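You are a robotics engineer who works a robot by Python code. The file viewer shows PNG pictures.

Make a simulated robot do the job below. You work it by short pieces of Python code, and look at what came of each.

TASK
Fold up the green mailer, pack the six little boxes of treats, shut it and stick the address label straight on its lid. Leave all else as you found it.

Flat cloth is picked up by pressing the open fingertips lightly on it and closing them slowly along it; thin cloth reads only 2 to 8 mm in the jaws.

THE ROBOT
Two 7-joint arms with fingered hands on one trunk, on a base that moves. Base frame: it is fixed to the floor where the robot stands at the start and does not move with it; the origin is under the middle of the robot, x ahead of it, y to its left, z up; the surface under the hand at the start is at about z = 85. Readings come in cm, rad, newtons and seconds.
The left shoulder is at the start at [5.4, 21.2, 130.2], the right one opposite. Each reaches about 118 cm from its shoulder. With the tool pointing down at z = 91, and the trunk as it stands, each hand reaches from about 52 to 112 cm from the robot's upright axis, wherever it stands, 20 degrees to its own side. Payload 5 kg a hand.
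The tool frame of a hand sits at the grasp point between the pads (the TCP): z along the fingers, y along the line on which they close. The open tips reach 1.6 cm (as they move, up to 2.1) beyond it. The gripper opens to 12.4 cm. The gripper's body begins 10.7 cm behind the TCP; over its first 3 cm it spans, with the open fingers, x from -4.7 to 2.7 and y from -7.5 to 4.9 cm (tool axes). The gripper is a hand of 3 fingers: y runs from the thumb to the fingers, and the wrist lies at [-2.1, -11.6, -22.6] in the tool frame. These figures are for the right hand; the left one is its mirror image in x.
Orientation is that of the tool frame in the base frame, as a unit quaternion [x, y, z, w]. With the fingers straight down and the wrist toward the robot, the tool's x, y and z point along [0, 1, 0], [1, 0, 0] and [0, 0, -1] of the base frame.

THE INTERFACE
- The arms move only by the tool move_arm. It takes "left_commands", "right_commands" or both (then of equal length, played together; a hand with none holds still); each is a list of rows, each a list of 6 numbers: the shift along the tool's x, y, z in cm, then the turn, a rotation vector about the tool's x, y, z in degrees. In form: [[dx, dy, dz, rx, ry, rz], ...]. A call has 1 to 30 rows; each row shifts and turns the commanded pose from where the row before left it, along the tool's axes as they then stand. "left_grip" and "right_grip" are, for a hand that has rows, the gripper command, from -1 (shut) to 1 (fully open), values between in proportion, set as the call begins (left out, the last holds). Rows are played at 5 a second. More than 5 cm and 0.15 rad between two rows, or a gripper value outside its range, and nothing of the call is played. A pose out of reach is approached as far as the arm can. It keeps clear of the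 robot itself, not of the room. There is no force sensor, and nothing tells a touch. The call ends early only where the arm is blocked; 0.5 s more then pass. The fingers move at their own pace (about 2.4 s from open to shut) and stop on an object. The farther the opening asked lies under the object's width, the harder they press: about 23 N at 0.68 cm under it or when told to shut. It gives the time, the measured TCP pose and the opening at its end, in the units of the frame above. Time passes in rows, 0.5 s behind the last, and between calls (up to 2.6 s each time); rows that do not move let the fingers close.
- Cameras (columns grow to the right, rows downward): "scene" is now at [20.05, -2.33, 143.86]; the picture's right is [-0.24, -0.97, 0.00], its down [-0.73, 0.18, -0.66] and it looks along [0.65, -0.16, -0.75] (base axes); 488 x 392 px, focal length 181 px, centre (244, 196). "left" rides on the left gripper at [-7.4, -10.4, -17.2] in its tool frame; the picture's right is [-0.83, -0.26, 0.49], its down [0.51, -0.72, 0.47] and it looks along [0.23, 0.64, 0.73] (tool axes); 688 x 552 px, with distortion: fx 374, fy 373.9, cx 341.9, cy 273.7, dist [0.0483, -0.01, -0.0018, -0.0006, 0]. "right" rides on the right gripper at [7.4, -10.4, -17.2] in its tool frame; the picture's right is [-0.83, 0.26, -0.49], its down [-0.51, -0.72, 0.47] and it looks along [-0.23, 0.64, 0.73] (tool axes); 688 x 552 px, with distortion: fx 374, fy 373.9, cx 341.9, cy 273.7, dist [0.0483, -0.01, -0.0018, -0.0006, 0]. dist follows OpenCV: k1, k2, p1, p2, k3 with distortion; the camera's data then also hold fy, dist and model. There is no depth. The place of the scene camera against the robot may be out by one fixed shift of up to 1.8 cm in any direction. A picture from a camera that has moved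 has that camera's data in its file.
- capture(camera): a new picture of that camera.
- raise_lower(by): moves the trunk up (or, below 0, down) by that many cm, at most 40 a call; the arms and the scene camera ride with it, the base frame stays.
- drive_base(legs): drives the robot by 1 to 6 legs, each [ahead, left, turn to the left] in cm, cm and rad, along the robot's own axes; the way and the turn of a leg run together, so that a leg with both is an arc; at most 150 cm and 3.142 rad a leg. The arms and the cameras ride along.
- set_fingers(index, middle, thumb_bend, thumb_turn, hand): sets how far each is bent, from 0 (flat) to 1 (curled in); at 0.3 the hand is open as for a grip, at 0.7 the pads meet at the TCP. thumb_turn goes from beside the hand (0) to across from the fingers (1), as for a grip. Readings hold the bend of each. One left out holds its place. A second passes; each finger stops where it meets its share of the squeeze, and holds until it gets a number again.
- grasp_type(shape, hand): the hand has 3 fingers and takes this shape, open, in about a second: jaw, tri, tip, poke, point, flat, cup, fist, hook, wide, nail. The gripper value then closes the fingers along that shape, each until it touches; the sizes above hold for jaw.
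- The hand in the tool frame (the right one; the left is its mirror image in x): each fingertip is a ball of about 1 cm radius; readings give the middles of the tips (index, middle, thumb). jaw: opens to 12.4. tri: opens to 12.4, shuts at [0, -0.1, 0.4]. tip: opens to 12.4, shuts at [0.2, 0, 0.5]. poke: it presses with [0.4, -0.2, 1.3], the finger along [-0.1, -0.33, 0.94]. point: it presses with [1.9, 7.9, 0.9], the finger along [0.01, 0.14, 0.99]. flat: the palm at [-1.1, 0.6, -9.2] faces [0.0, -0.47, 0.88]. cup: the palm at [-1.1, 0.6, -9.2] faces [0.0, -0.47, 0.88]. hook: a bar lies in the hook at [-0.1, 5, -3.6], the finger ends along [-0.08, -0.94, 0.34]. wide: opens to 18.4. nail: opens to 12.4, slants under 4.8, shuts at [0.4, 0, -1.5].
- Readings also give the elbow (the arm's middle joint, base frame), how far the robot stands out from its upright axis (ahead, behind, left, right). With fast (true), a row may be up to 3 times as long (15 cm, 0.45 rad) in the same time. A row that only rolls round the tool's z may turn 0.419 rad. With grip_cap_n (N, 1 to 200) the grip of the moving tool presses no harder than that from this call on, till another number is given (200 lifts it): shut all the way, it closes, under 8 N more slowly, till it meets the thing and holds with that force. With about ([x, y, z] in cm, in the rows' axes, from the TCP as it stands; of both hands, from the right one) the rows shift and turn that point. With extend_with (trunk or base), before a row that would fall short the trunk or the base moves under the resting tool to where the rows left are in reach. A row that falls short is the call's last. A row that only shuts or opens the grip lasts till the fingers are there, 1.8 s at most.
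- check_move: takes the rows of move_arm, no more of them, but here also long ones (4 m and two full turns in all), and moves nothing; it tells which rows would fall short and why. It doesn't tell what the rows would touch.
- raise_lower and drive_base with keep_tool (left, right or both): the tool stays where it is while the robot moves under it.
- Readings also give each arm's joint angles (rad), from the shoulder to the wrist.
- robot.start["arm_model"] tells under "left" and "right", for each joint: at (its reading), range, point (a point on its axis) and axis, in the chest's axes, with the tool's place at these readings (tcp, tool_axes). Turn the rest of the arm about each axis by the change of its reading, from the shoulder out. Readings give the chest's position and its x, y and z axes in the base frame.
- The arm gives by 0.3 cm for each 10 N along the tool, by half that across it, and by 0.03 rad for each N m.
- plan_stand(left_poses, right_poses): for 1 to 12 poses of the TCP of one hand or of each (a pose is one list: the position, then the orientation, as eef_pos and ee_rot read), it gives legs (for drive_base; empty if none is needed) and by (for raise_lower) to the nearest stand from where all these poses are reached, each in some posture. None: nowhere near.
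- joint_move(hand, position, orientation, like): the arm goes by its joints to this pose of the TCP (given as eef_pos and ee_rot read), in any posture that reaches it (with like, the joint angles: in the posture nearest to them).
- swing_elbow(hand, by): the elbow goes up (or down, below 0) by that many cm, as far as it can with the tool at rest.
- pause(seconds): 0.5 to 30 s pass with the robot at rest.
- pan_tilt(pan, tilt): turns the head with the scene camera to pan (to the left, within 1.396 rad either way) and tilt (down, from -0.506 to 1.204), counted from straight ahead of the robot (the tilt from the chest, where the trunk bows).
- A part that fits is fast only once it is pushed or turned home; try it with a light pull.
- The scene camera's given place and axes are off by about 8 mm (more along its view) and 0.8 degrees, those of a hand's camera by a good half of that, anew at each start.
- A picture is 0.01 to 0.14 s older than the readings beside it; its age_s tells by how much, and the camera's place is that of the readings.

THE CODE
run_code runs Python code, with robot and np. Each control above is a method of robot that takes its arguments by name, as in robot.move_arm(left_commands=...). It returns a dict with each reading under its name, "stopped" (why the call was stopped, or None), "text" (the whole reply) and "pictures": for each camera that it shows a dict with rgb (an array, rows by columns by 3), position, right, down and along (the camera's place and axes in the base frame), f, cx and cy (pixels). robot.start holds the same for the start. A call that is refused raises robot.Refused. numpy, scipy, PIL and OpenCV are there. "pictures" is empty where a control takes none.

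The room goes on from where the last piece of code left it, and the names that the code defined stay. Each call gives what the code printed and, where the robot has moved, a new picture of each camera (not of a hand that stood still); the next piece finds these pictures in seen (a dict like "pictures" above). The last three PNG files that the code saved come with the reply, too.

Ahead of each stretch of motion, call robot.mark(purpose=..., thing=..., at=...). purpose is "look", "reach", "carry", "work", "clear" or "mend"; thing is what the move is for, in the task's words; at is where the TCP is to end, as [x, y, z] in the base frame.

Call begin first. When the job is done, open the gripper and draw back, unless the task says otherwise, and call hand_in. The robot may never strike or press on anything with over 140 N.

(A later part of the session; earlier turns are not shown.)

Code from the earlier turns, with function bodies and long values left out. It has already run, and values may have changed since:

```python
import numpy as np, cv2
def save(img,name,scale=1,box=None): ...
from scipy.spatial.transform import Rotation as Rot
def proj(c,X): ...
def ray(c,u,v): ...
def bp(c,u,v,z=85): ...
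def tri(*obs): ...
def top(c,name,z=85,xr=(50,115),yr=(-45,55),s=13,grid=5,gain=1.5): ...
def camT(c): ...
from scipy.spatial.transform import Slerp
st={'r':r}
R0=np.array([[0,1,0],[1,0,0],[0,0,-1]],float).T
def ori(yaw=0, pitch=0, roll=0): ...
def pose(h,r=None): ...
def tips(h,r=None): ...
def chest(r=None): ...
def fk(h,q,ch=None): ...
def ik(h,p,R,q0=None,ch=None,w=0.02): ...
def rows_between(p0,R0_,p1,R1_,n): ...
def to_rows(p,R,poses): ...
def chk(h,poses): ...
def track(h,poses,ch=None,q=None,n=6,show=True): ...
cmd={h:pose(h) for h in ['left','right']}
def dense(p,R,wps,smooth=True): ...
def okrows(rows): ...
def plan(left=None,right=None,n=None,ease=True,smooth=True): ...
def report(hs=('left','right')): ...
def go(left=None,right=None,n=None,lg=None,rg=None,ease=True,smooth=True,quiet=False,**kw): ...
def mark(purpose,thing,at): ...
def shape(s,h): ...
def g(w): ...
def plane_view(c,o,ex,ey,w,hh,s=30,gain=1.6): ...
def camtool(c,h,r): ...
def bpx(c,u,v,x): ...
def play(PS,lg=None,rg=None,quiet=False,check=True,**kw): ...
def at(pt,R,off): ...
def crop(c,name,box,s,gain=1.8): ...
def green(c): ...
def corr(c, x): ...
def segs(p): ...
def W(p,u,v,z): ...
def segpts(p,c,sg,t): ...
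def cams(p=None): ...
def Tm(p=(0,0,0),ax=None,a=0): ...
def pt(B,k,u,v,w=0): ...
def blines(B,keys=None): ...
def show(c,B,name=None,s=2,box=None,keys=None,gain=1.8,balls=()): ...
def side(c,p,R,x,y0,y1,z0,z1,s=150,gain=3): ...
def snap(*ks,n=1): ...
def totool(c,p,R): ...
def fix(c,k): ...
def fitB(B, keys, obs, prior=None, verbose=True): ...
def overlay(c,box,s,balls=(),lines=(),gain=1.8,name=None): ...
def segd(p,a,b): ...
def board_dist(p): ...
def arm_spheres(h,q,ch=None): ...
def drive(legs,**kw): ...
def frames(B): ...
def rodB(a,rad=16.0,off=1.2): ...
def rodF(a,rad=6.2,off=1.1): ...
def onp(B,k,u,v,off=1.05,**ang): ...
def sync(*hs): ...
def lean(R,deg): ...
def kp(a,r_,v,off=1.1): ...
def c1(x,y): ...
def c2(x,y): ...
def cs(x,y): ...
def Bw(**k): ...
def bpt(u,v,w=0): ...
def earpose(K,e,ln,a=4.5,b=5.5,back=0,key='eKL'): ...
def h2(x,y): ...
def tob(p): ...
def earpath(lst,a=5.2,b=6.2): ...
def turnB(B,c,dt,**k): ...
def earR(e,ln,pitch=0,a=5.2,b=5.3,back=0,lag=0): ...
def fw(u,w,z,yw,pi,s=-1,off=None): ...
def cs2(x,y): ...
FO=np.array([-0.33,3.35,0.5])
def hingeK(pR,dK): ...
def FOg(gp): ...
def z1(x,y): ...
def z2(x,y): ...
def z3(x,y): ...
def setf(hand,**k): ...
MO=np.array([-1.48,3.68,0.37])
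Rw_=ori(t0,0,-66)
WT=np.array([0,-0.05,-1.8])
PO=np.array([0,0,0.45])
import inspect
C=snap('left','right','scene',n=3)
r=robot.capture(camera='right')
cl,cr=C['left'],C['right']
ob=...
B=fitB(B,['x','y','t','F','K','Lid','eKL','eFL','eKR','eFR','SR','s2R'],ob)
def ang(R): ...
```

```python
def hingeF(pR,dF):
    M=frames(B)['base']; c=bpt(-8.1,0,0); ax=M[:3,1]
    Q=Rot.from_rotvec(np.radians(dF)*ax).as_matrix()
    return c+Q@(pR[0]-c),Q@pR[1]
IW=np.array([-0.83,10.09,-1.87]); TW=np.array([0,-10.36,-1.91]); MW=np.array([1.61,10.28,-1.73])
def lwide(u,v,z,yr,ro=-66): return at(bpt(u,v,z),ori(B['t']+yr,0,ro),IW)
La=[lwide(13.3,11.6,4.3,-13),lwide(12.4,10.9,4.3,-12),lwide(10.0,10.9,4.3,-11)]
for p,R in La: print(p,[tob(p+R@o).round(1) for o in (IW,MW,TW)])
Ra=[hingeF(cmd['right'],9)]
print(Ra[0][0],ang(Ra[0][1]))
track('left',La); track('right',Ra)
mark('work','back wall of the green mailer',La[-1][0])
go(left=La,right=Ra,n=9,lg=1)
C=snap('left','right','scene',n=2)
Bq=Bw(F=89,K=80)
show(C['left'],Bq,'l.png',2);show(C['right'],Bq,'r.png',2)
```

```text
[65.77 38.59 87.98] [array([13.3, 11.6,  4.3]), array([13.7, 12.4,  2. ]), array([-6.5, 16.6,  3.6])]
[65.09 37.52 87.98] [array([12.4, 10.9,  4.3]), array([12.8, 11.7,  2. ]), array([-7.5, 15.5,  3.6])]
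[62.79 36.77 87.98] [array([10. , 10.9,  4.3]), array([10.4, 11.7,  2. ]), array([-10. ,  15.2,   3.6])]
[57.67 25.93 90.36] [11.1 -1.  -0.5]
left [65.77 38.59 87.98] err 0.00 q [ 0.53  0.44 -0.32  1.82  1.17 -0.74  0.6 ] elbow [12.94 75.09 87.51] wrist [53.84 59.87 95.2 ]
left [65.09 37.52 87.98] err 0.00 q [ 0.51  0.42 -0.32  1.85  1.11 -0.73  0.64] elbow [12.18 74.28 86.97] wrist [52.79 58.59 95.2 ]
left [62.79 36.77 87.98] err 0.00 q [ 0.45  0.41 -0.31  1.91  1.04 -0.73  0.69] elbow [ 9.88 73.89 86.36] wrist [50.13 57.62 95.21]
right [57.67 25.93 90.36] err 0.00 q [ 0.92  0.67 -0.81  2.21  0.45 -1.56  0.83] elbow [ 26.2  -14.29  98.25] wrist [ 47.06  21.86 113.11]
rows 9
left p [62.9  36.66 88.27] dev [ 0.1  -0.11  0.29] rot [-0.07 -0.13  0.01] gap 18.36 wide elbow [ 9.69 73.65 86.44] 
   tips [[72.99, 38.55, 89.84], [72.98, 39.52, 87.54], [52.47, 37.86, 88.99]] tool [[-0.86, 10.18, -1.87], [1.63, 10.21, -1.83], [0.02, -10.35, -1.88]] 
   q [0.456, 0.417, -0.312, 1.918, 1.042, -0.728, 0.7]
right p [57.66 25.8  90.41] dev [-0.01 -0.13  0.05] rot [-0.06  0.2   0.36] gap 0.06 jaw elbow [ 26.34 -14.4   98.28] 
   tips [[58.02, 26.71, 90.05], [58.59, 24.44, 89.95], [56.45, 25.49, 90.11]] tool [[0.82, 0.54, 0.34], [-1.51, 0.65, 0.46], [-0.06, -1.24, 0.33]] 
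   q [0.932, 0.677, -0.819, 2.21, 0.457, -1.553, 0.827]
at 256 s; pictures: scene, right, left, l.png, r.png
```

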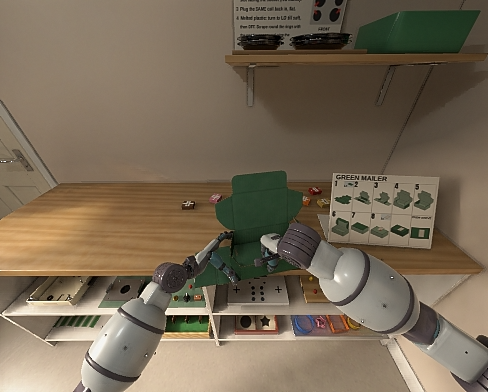

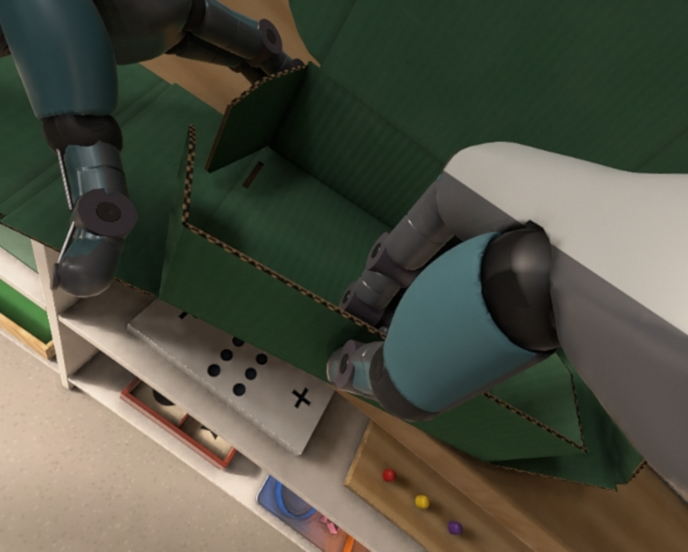

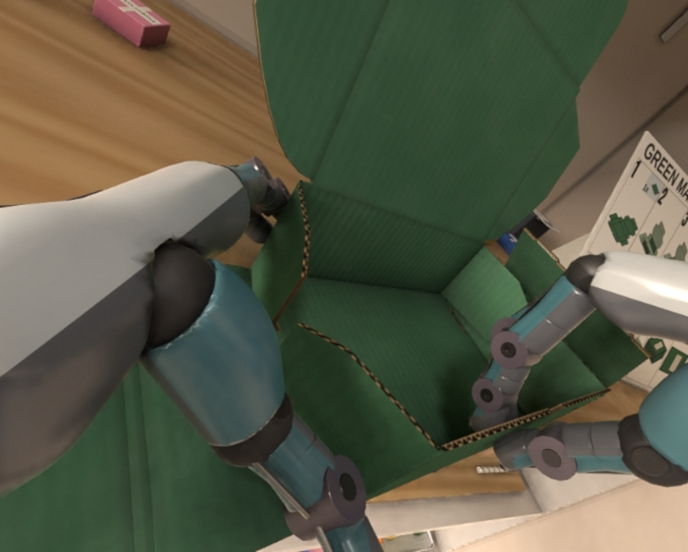

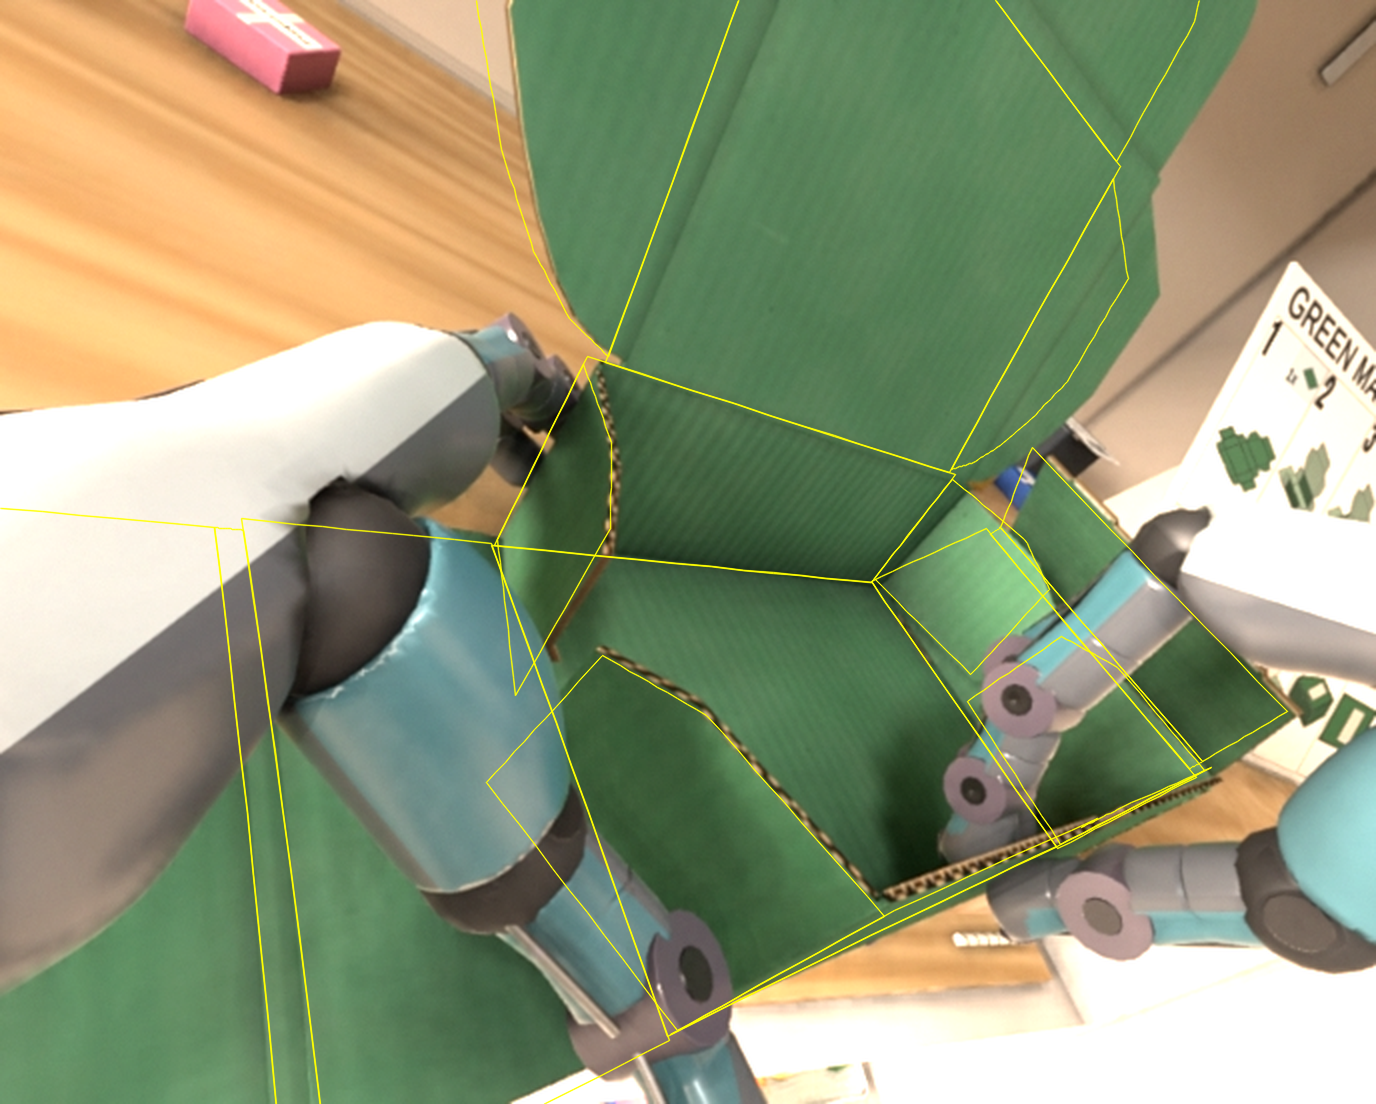

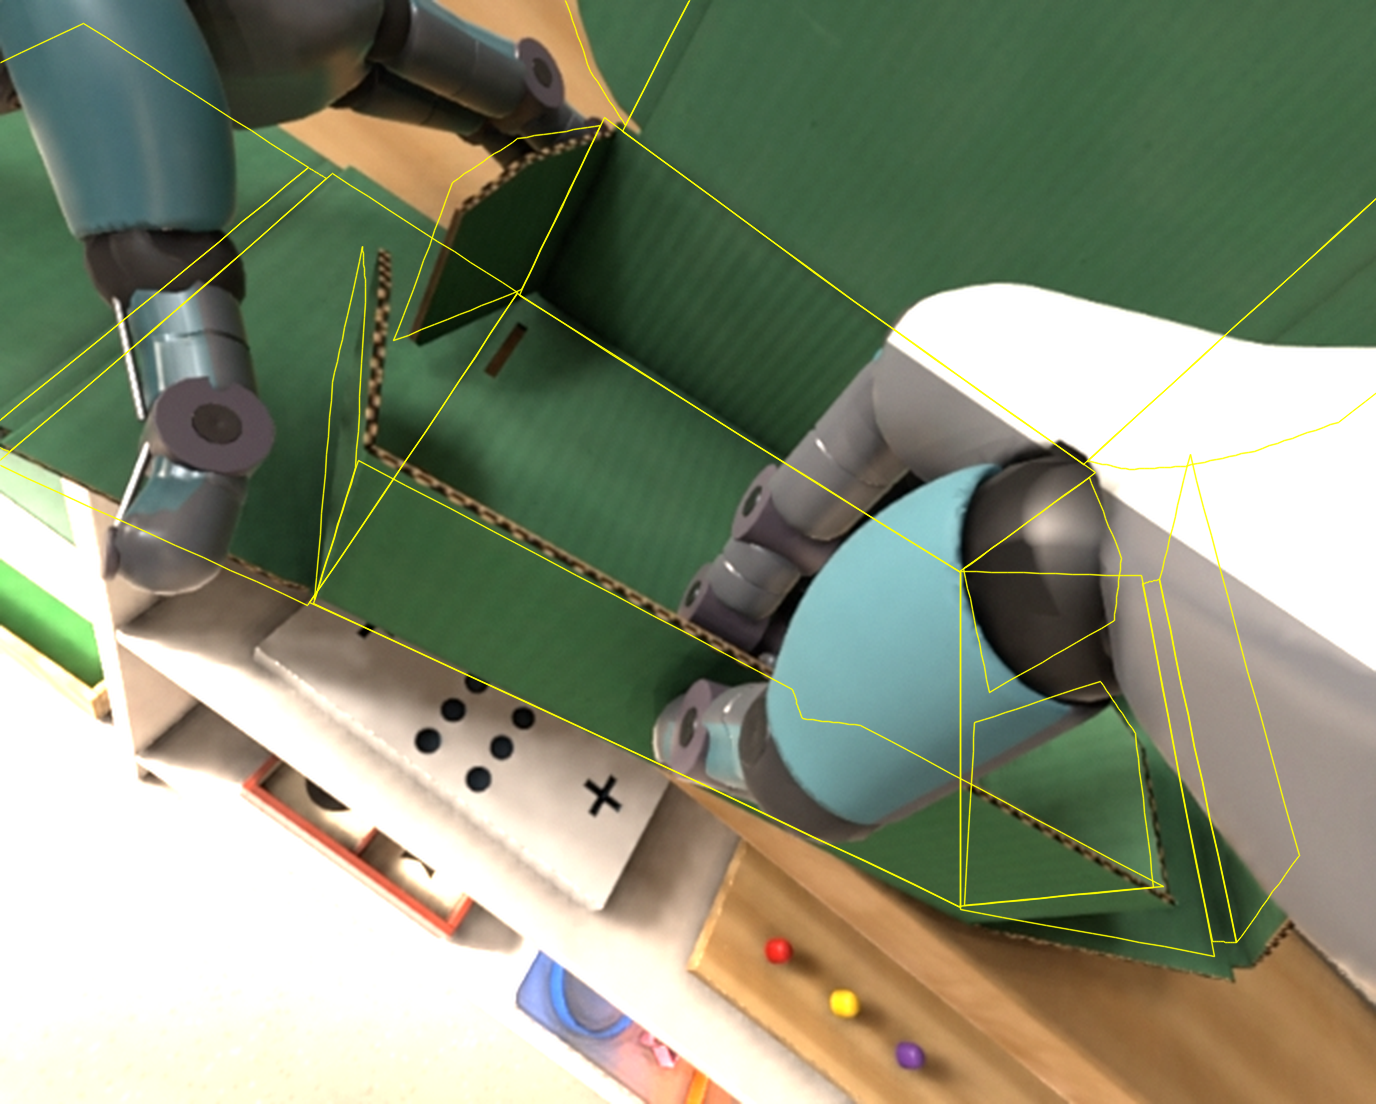

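```python
cl,cr=C['left'],C['right']
ob=[(cr,'F',-7.84,12.5,*h2(370,447)),(cr,'F',-7.84,-12.5,*h2(1172,903)),(cr,'eFL',-6.3,7.75,*h2(384,252)),(cr,'eKL',0.3,7.75,*h2(415,343)),(cr,'eKL',6.3,7.75,*h2(458,212)),(cr,'Lid',0,11.75,*h2(640,131)),(cr,'SR',-8.2,-7.9,*h2(1233,979)),(cr,'SL',8.2,7.9,*h2(348,168)),
(cl,'base',8.1,-12.6,*h2(886,585)),(cl,'Lid',0,-11.75,*h2(968,477)),(cl,'Lid',15.85,-11.75,*h2(1158,185)),(cl,'F',-7.84,12.5,*h2(880,897)),(cl,'F',-7.84,-12.5,*h2(1222,780)),(cl,'eFL',-6.3,7.75,*h2(598,648)),(cl,'s2R',7.75,-7.75,*h2(1044,456))]
B=fitB(Bq,['x','y','t','F','K','Lid','eKL','eFL','SR','s2R'],ob)
print([tob(t).round(2) for t in tips('left')],[tob(t).round(2) for t in tips('right')])
Lb=[lwide(9.95,10.8,4.2,-5),lwide(10.1,10.9,4.2,0.5)]
for p,R in Lb: print(p,[tob(p+R@o).round(1) for o in (IW,MW,TW)])
mark('work','front and back walls of the green mailer',Lb[-1][0])
go(left=Lb,n=5,lg=1,quiet=True)
go(left=[Lb[-1]],n=5,lg=0.70,grip_cap_n=14)
print([tob(t).round(2) for t in tips('left')])
C=snap('left','right','scene',n=2)
Bq=Bw(F=90,K=90)
show(C['left'],Bq,'l.png',2);show(C['right'],Bq,'r.png',2)
```

```text
{'x': 65.51, 'y': 25.33, 't': 12.04, 'F': 90.8, 'K': 82.9, 'Lid': -10.57, 'eKL': 74.09, 'eFL': 65.96, 'SR': 49.47, 's2R': 61.97} res [-1.1  0.8 -2.8 -0.1 -1.6 -0.4 -4.1  5.8  2.7 -2.8 -2.3  6.4 -4.   0.5  1.8  5.1 -1.2  3.7 -0.5  5.2 -0.1  0.5  2.2 -3.1 -1.  -1.2  2.  -1.8 -0.6
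 -1.5]
[array([10.07, 11.36,  4.64]), array([10.26, 12.32,  2.34]), array([-10.14,  14.97,   3.79])] [array([-7.04,  2.91,  4.85]), array([-6.96,  0.58,  4.75]), array([-8.83,  2.05,  4.91])]
[63.14 35.37 87.88] [array([10. , 10.8,  4.2]), array([10.2, 11.6,  1.9]), array([-10.4,  13. ,   3.5])]
[63.56 34.57 87.88] [array([10.1, 10.9,  4.2]), array([10.3, 11.8,  1.9]), array([-10.4,  11.1,   3.5])]
rows 5
left p [63.35 34.94 88.2 ] dev [-0.21  0.37  0.32] rot [-0.1   0.36 -1.37] gap 17.61 wide elbow [ 7.65 68.56 84.38] 
   tips [[72.89, 38.17, 89.6], [72.52, 38.69, 87.26], [53.33, 34.58, 88.54]] tool [[-0.8, 9.98, -1.8], [1.57, 9.73, -1.38], [0.39, -9.9, -1.56]] 
   q [0.4, 0.293, -0.278, 1.969, 0.764, -0.737, 0.862]
[array([ 9.9 , 11.02,  4.4 ]), array([ 9.64, 11.6 ,  2.06]), array([-9.98, 11.58,  3.34])]
at 259 s; pictures: scene, right, left, l.png, r.png
```

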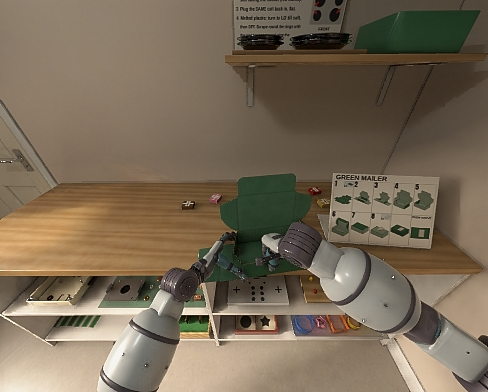

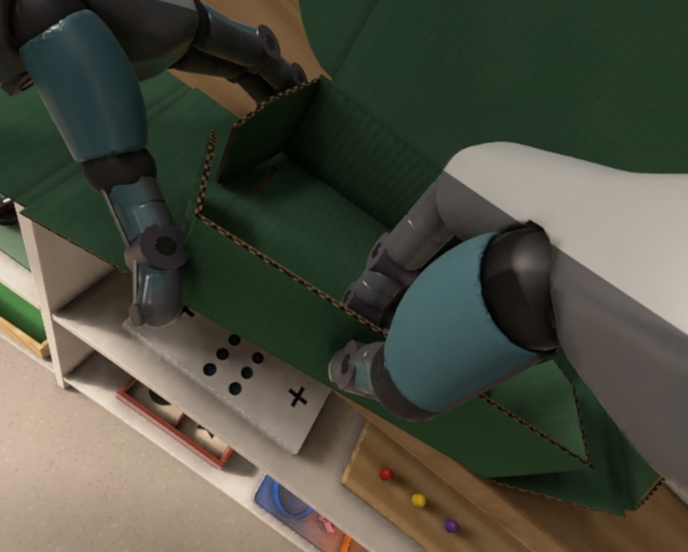

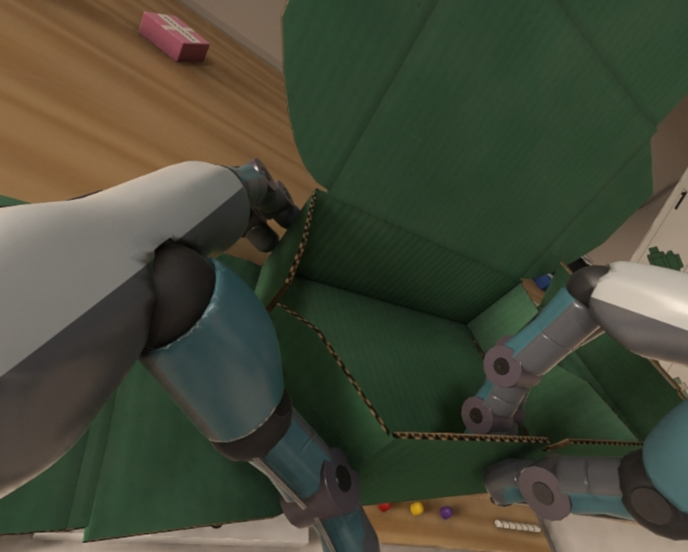

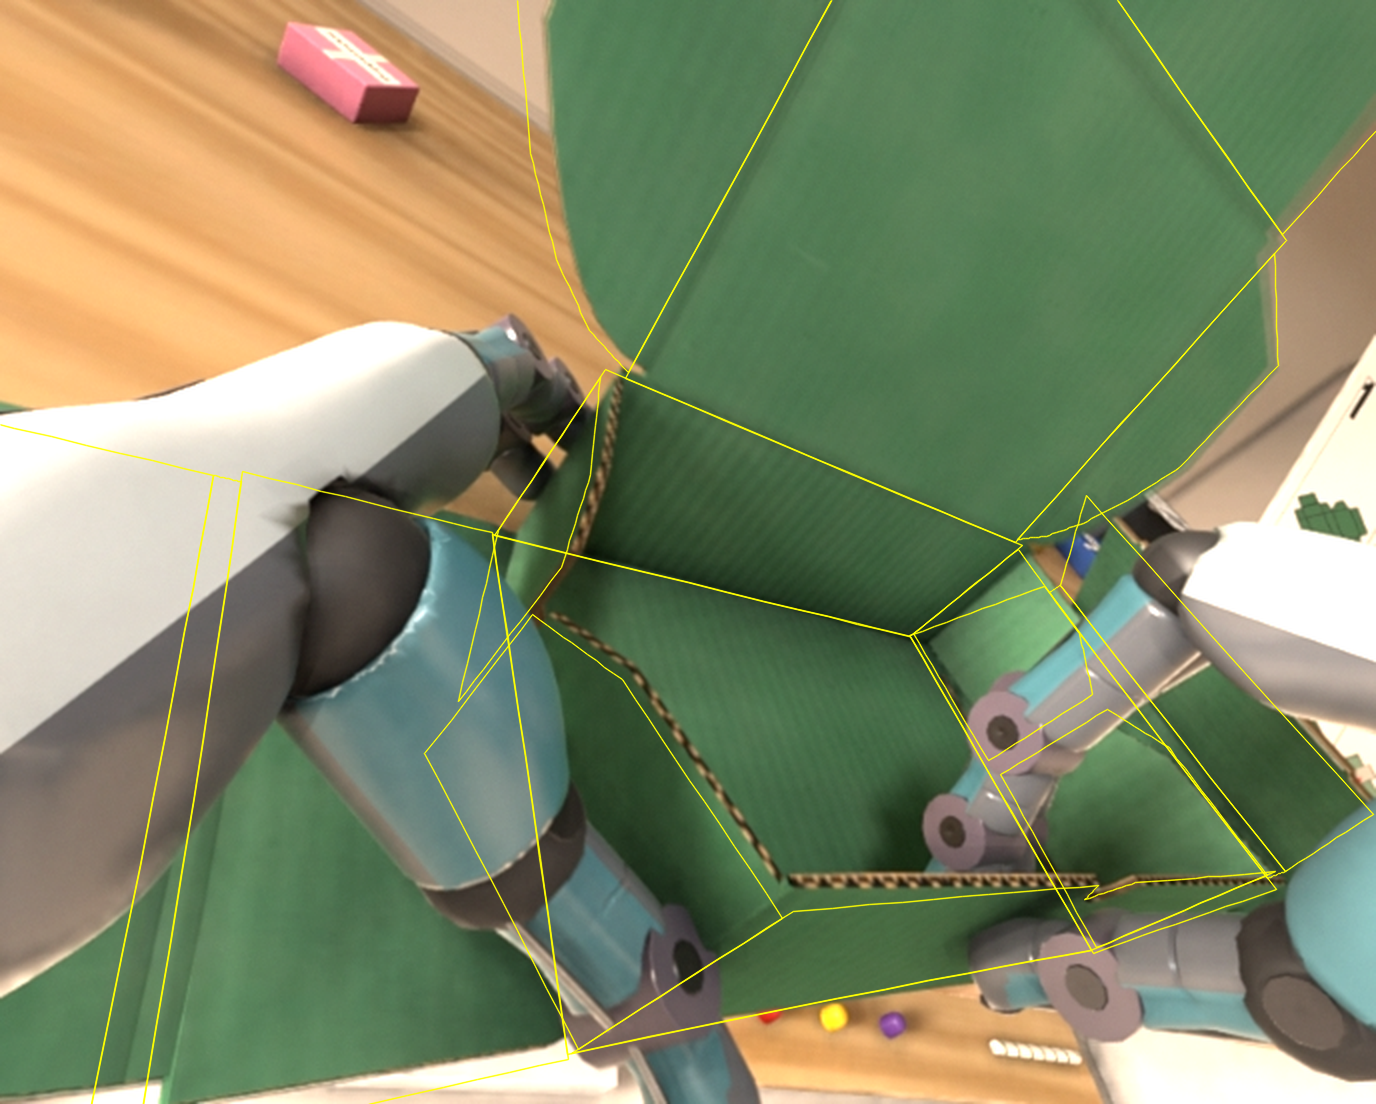

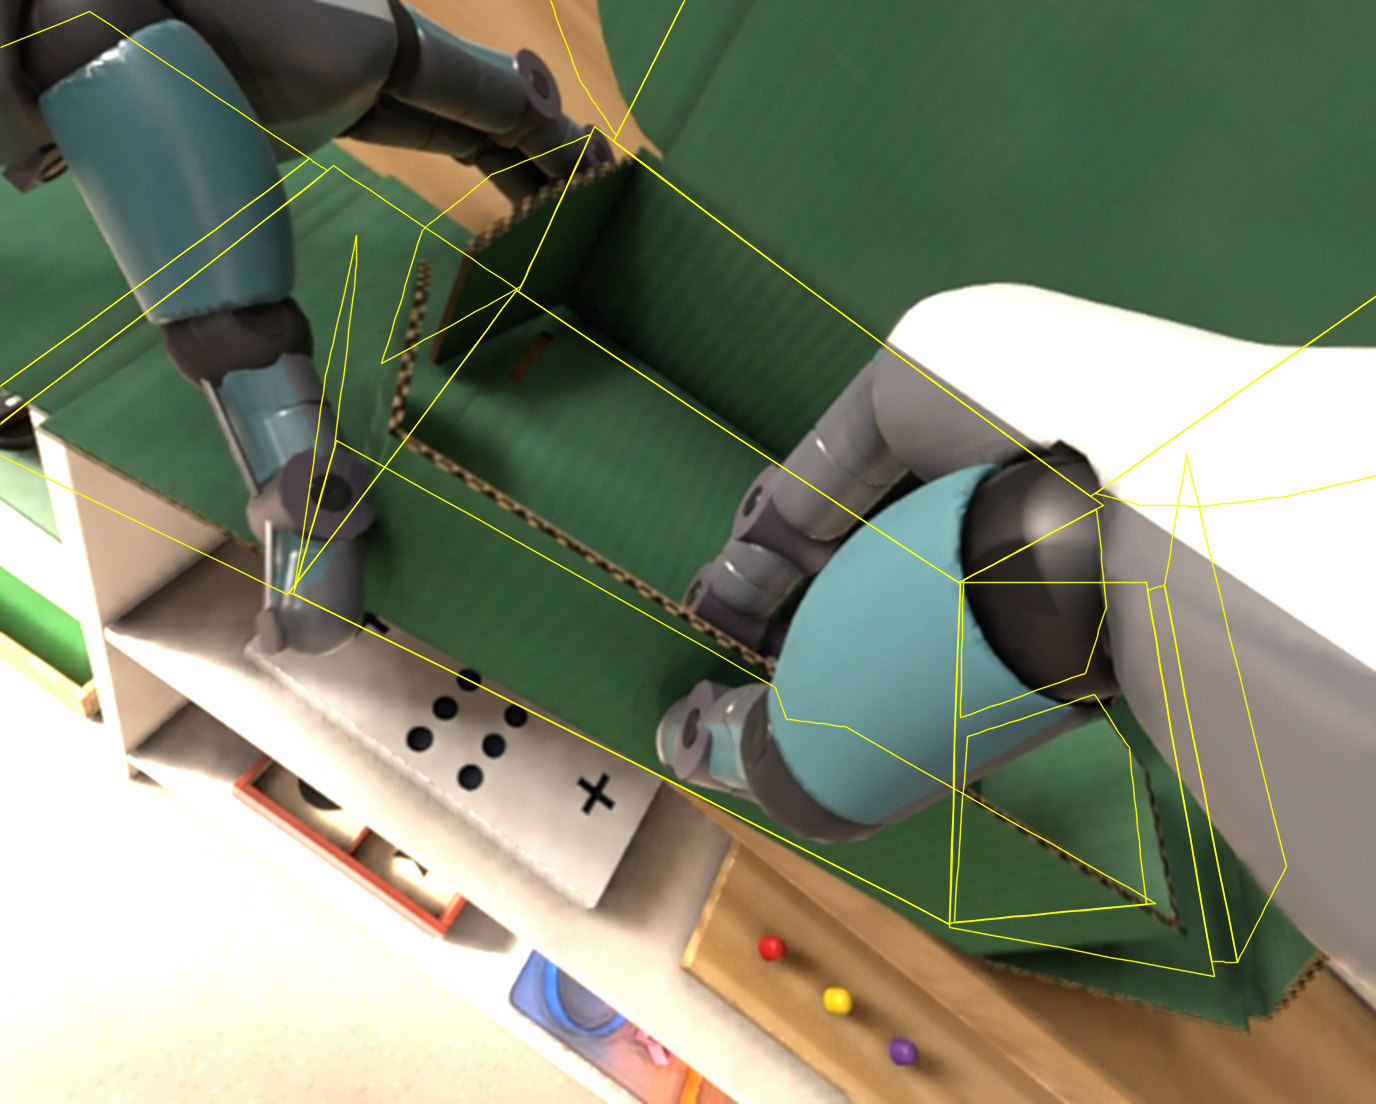

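```python
cl,cr=C['left'],C['right']
ob=[(cr,'F',-7.84,12.5,*h2(397,432)),(cr,'F',-7.84,-12.5,*h2(1183,932)),(cr,'eFL',-6.3,7.75,*h2(425,263)),(cr,'eKL',0.3,7.75,*h2(437,363)),(cr,'eKL',6.3,7.75,*h2(470,245)),(cr,'Lid',0,11.75,*h2(662,158)),(cr,'SR',-8.2,-7.9,*h2(1248,1031)),(cr,'SL',8.2,7.9,*h2(390,177)),(cr,'SL',-8.2,7.9,*h2(43,426)),
(cl,'base',8.1,-12.6,*h2(936,645)),(cl,'Lid',0,-11.75,*h2(1040,553)),(cl,'Lid',15.85,-11.75,*h2(1310,250)),(cl,'F',-7.84,12.5,*h2(783,878)),(cl,'eFL',-6.3,7.75,*h2(552,614)),(cl,'SL',-8.2,7.9,*h2(172,1083)),(cl,'Lid',0,11.75,*h2(648,380))]
B=fitB(Bq,['x','y','t','F','K','Lid','eKL','eFL','SR','roll','pitch'],ob)
print([tob(t).round(2) for t in tips('left')],[tob(t).round(2) for t in tips('right')])
show(cl,B,'l.png',2);show(cr,B,'r.png',2)
crop(cr,'r2.png',(60,40,360,340),4,2.6)
```

```text
{'x': 65.55, 'y': 24.23, 't': 8.57, 'F': 92.07, 'K': 86.9, 'Lid': -7.77, 'eKL': 75.69, 'eFL': 68.97, 'SR': 47.27, 'roll': -1.46, 'pitch': -0.02} res [-10.7   0.8  -1.6  -0.2  -4.   -0.1  -4.9   5.4   3.1  -3.   -4.9   3.   -1.3  -0.8  -2.6   7.5  -1.5   7.4   1.9   3.3  -0.3  -0.7  -0.3   0.9
  -0.8  -4.8   4.9  -5.3   6.7  -1.8   0.7   1.9]
[array([ 9.34, 12.58,  4.72]), array([ 9.05, 13.2 ,  2.4 ]), array([-10.54,  11.97,   3.65])] [array([-7.09,  2.85,  4.96]), array([-6.9 ,  0.58,  4.71]), array([-8.66,  2.03,  5.06])]
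at 259 s; pictures: l.png, r.png, r2.png
```

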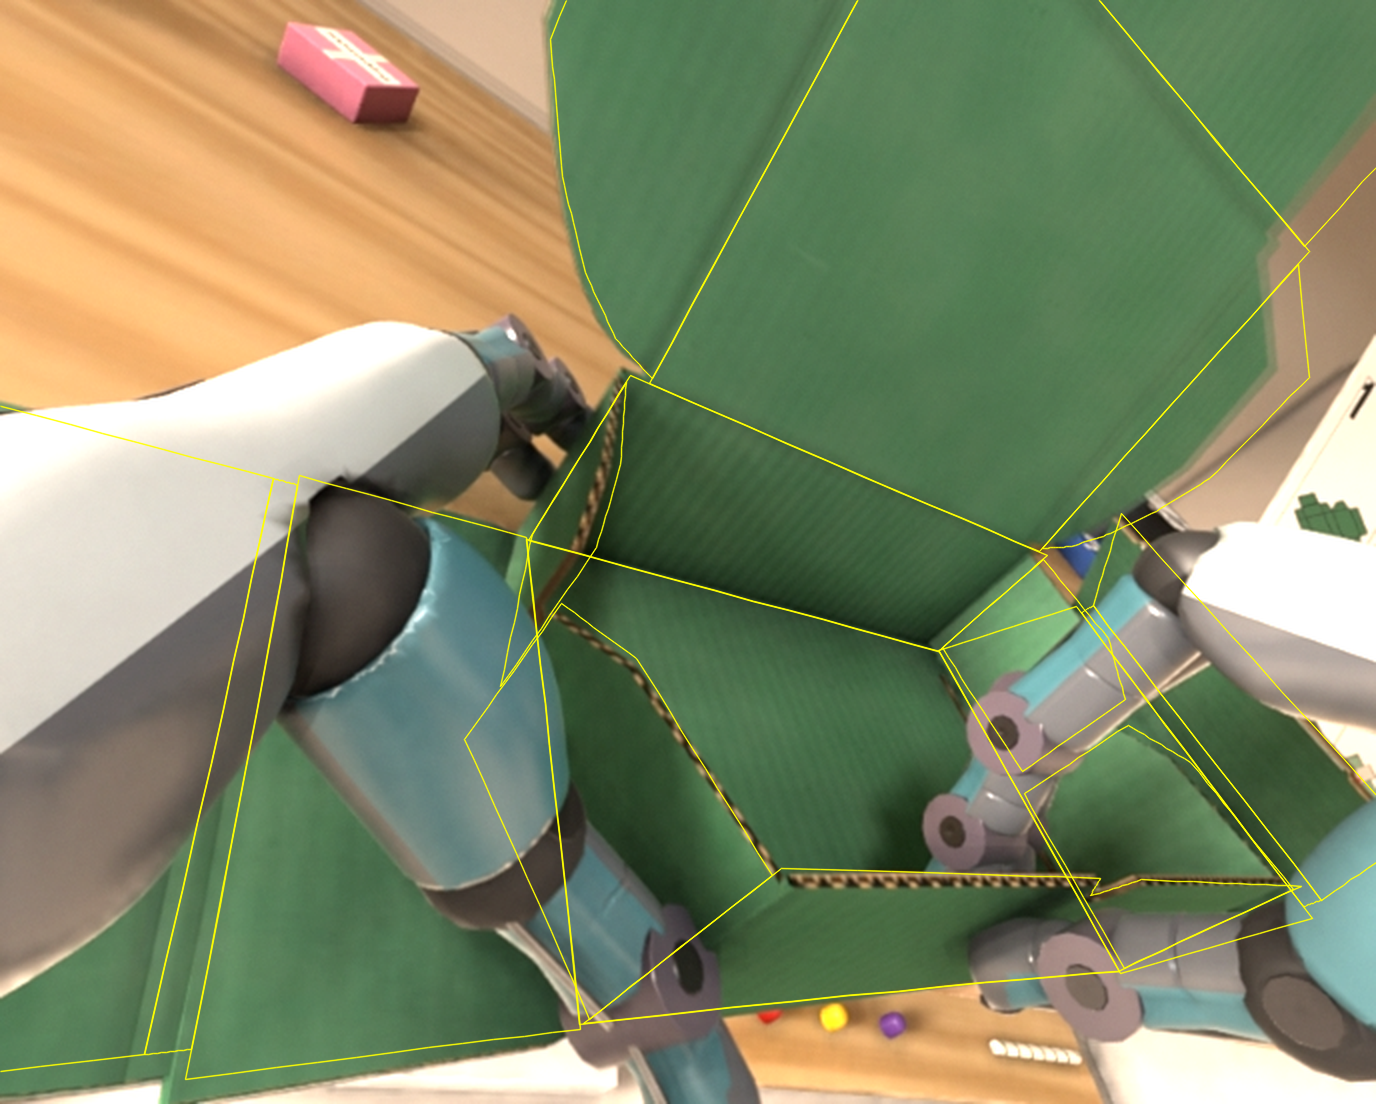

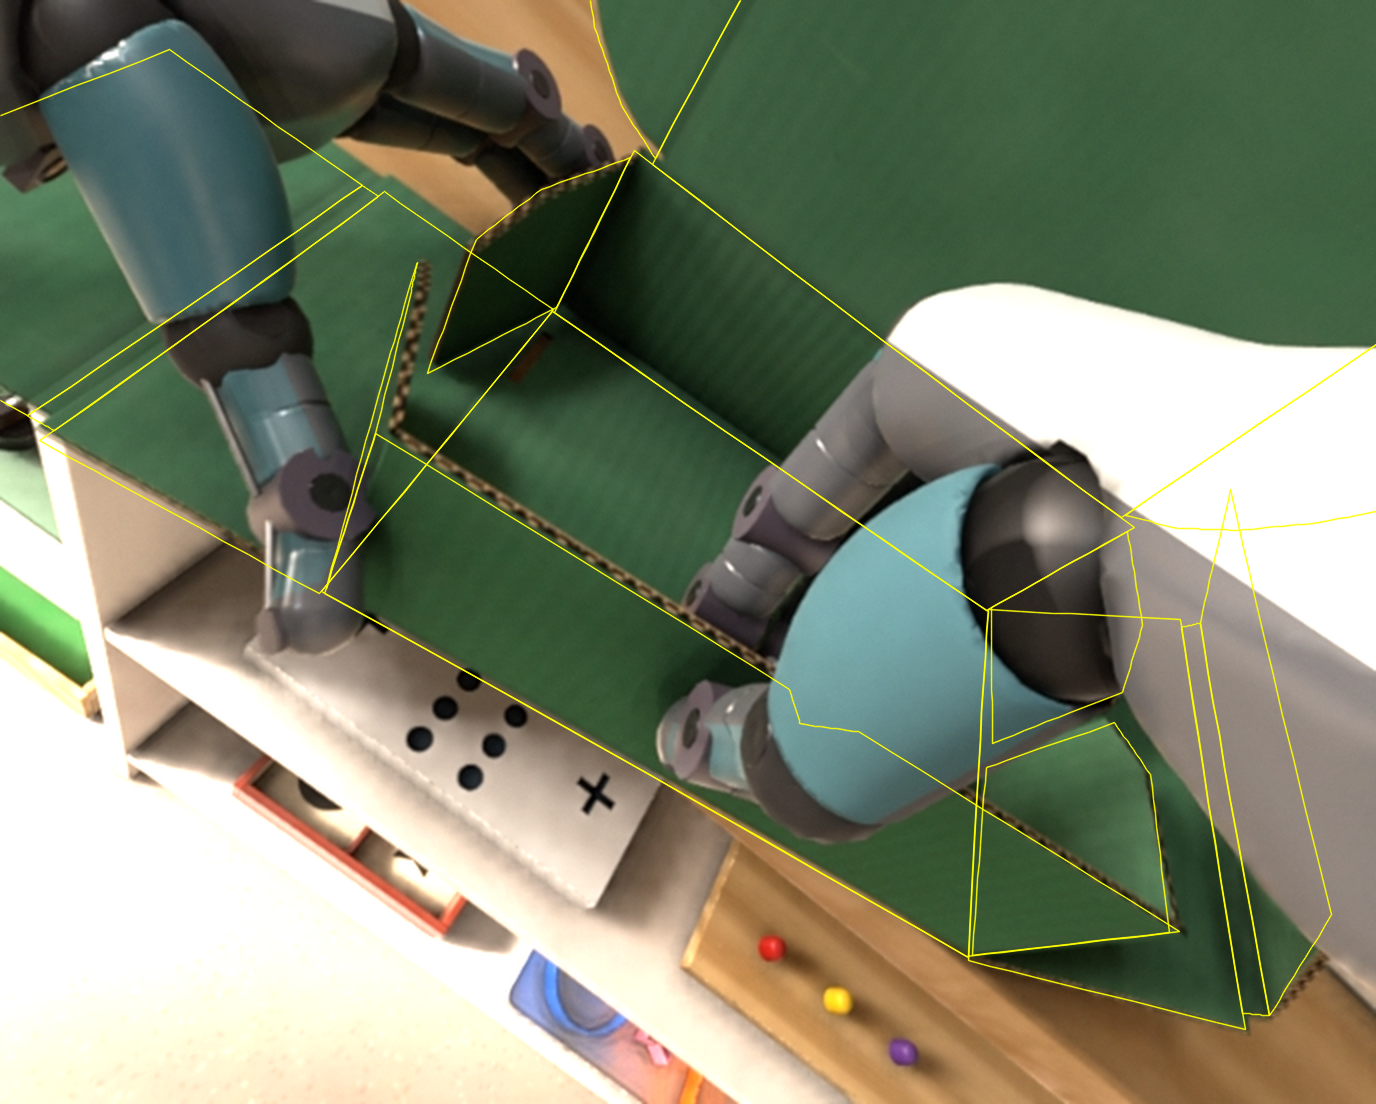

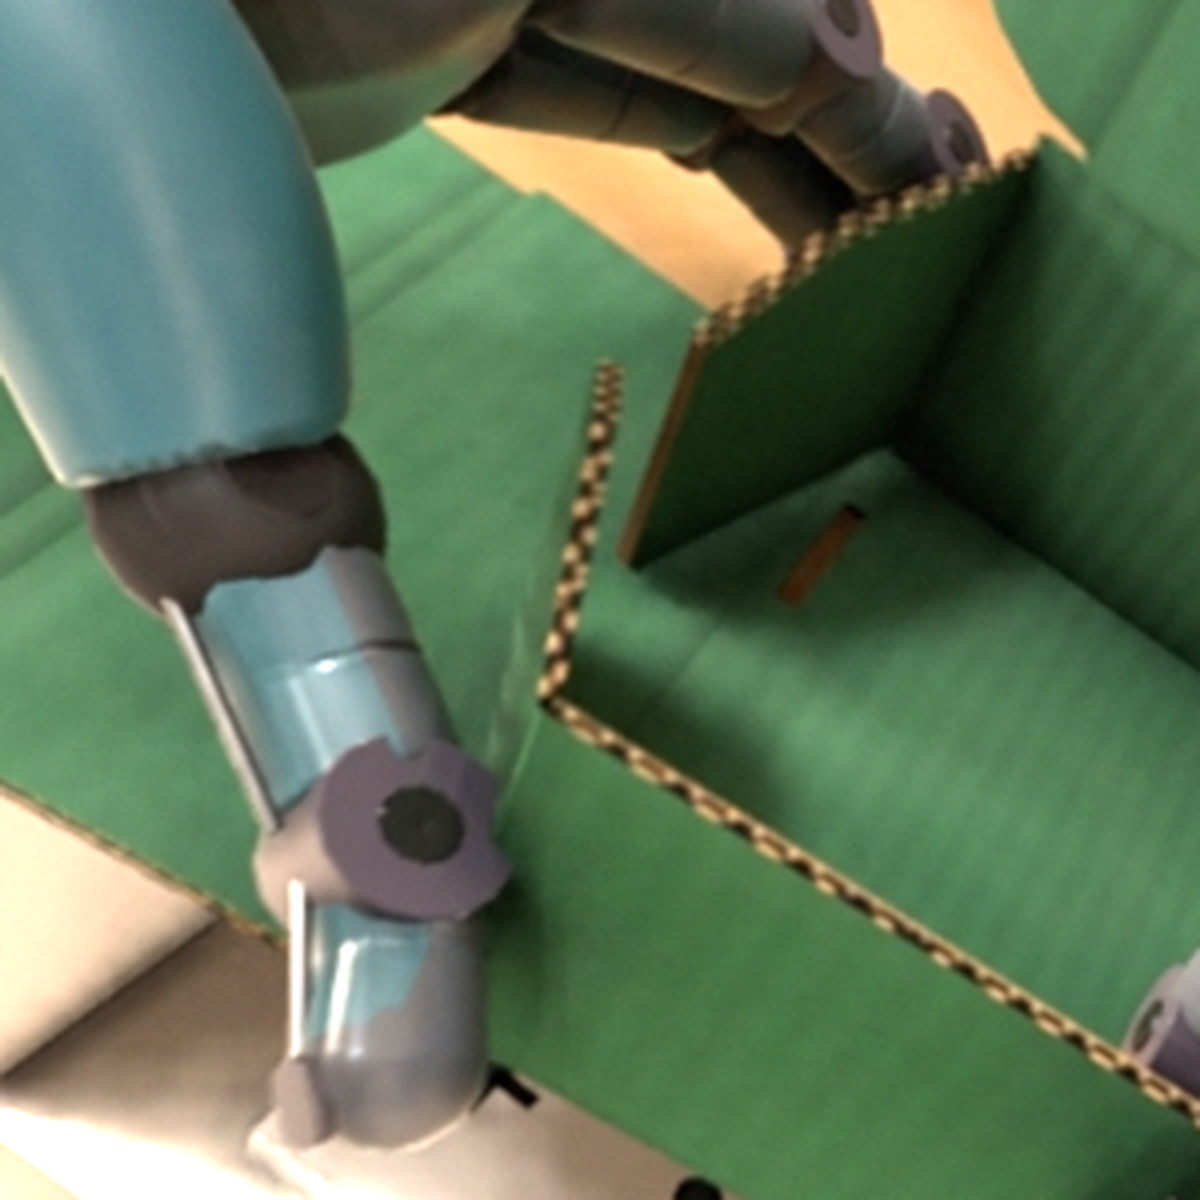

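```python
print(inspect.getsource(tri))
pL,RL=pose('left')
def TT(a,b): 
    o=tri([(cl,*h2(*a)),(cr,*h2(*b))]) if False else None
    A=[];bb=[]
    for c,q in ((cl,a),(cr,b)):
        d=ray(c,h2(*q)) if 'uv' in inspect.signature(ray).parameters else ray(c,*h2(*q)); d=d/np.linalg.norm(d); P_=np.eye(3)-np.outer(d,d); A.append(P_); bb.append(P_@c['position'])
    x=np.linalg.lstsq(np.vstack(A),np.concatenate(bb),rcond=None)[0]
    return x
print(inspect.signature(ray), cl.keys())
for nm,a,b in [('thumb IP disc',(690,968),(328,493)),('index PIP disc',(512,335),(535,78)),('index DIP',(565,378),(597,148)),('corner top',(783,878),(397,432))]:
    x=TT(a,b); print(nm,'box',tob(x).round(2),'tool',(RL.T@(x-pL)).round(2))
for t in tips('left'): print(proj(cr,t)*2+1,proj(cl,t)*2+1)
print(st['r']['left_bend'])
```

```text
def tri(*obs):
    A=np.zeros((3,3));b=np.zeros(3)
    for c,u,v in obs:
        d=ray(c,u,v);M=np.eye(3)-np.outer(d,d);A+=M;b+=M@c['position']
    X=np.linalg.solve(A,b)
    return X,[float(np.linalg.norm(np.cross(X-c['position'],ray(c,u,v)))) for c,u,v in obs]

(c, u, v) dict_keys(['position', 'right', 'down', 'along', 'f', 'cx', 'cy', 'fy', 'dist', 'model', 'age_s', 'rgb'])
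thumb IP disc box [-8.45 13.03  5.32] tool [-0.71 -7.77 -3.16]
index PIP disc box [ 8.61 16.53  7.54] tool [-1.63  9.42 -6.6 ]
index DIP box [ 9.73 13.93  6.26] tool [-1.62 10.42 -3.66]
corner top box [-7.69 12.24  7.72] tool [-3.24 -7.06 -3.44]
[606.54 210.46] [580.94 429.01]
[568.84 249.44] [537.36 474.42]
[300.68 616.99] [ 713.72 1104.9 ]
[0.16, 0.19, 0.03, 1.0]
at 259 s; pictures: none, as the robot has not moved
```

```python
B.update(roll=0,pitch=0)
B0=dict(B)
def moveB(pR,Ba,Bb):
    M=frames(Bb)['base']@np.linalg.inv(frames(Ba)['base']); return (M@np.r_[pR[0],1])[:3],M[:3,:3]@pR[1]
def Bi(Ba,Bb,s): 
    b=dict(Ba); b.update({k:Ba[k]+(Bb[k]-Ba[k])*s for k in 'xyt'}); return b
Bt=Bw(x=68.3,y=31,t=-1.5)
Lrel=lwide(9.6,10.6,4.6,-5)
print([tob(Lrel[0]+Lrel[1]@o).round(1) for o in (IW,MW,TW,np.array([0,-8.2,-3.4]))])
Lp=[moveB(Lrel,B0,Bi(B0,Bt,s)) for s in (0.35,0.7,1)]
Rp=[moveB(cmd['right'],B0,Bi(B0,Bt,s)) for s in (0.35,0.7,1)]
track('left',Lp); track('right',Rp)
# play row by row so that both hands stay on the same box pose
N=10
def sm(t): return 0.5*t+0.5*(3*t*t-2*t**3)
def blend(a,b,s): return a[0]+(b[0]-a[0])*s, Slerp([0,1],Rot.from_matrix([a[1],b[1]]))(s).as_matrix()
PS={'left':[moveB(blend(cmd['left'],Lrel,min(1,sm(i/N)*2)),B0,Bi(B0,Bt,sm(i/N))) for i in range(1,N+1)],'right':[moveB(cmd['right'],B0,Bi(B0,Bt,sm(i/N))) for i in range(1,N+1)]}
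mark('carry','green mailer',PS['right'][-1][0])
play(PS,lg=1)
B=Bt
C=snap('left','right','scene',n=2)
show(C['left'],B,'l.png',2);show(C['right'],B,'r.png',2)
```

```text
[array([ 9.6, 10.6,  4.6]), array([ 9.9, 11.4,  2.3]), array([-10.7,  12.8,   3.9]), array([-8.5, 13.9,  4.5])]
left [65.06 36.62 88.28] err 0.00 q [ 0.53  0.42 -0.33  1.84  1.14 -0.75  0.62] elbow [13.02 74.03 86.97] wrist [53.46 58.08 95.51]
left [66.64 39.06 88.28] err 0.00 q [ 0.58  0.45 -0.32  1.76  1.3  -0.8   0.49] elbow [15.11 75.56 88.23] wrist [56.38 61.2  95.5 ]
left [67.99 41.13 88.28] err 0.00 q [ 0.63  0.47 -0.31  1.69  1.41 -0.85  0.38] elbow [16.89 76.25 89.14] wrist [58.92 63.77 95.5 ]
right [58.75 28.78 90.36] err 0.00 q [ 0.96  0.59 -0.85  2.17  0.39 -1.62  0.89] elbow [ 28.39 -11.09  97.22] wrist [ 47.91  25.37 113.11]
right [59.86 31.63 90.36] err 0.00 q [ 0.98  0.52 -0.88  2.13  0.33 -1.68  0.94] elbow [30.24 -7.66 96.34] wrist [ 48.83  28.89 113.11]
right [60.83 34.06 90.36] err 0.00 q [ 1.01  0.45 -0.9   2.08  0.29 -1.72  0.98] elbow [31.68 -4.71 95.84] wrist [ 49.68  31.9  113.11]
rows 10
left p [68.03 41.17 88.63] dev [0.03 0.04 0.35] rot [-0.01  0.06  0.23] gap 18.39 wide elbow [17.27 77.75 90.11] 
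   tips [[78.12, 41.42, 90.14], [78.45, 42.33, 87.78], [57.94, 43.96, 89.42]] tool [[-0.84, 10.0, -1.86], [1.7, 10.23, -1.76], [-0.03, -10.33, -1.85]] 
   q [0.635, 0.499, -0.346, 1.695, 1.438, -0.819, 0.393]
right p [60.83 34.08 90.48] dev [0.   0.02 0.12] rot [ 0.13  0.11 -0.08] gap 0.01 jaw elbow [31.51 -4.75 95.98] 
   tips [[61.48, 34.87, 90.04], [61.09, 32.63, 90.14], [59.56, 34.13, 90.16]] tool [[0.78, 0.67, 0.42], [-1.45, 0.24, 0.34], [0.07, -1.27, 0.34]] 
   q [1.0, 0.442, -0.89, 2.077, 0.281, -1.724, 0.976]
at 261 s; pictures: scene, right, left, l.png, r.png
```

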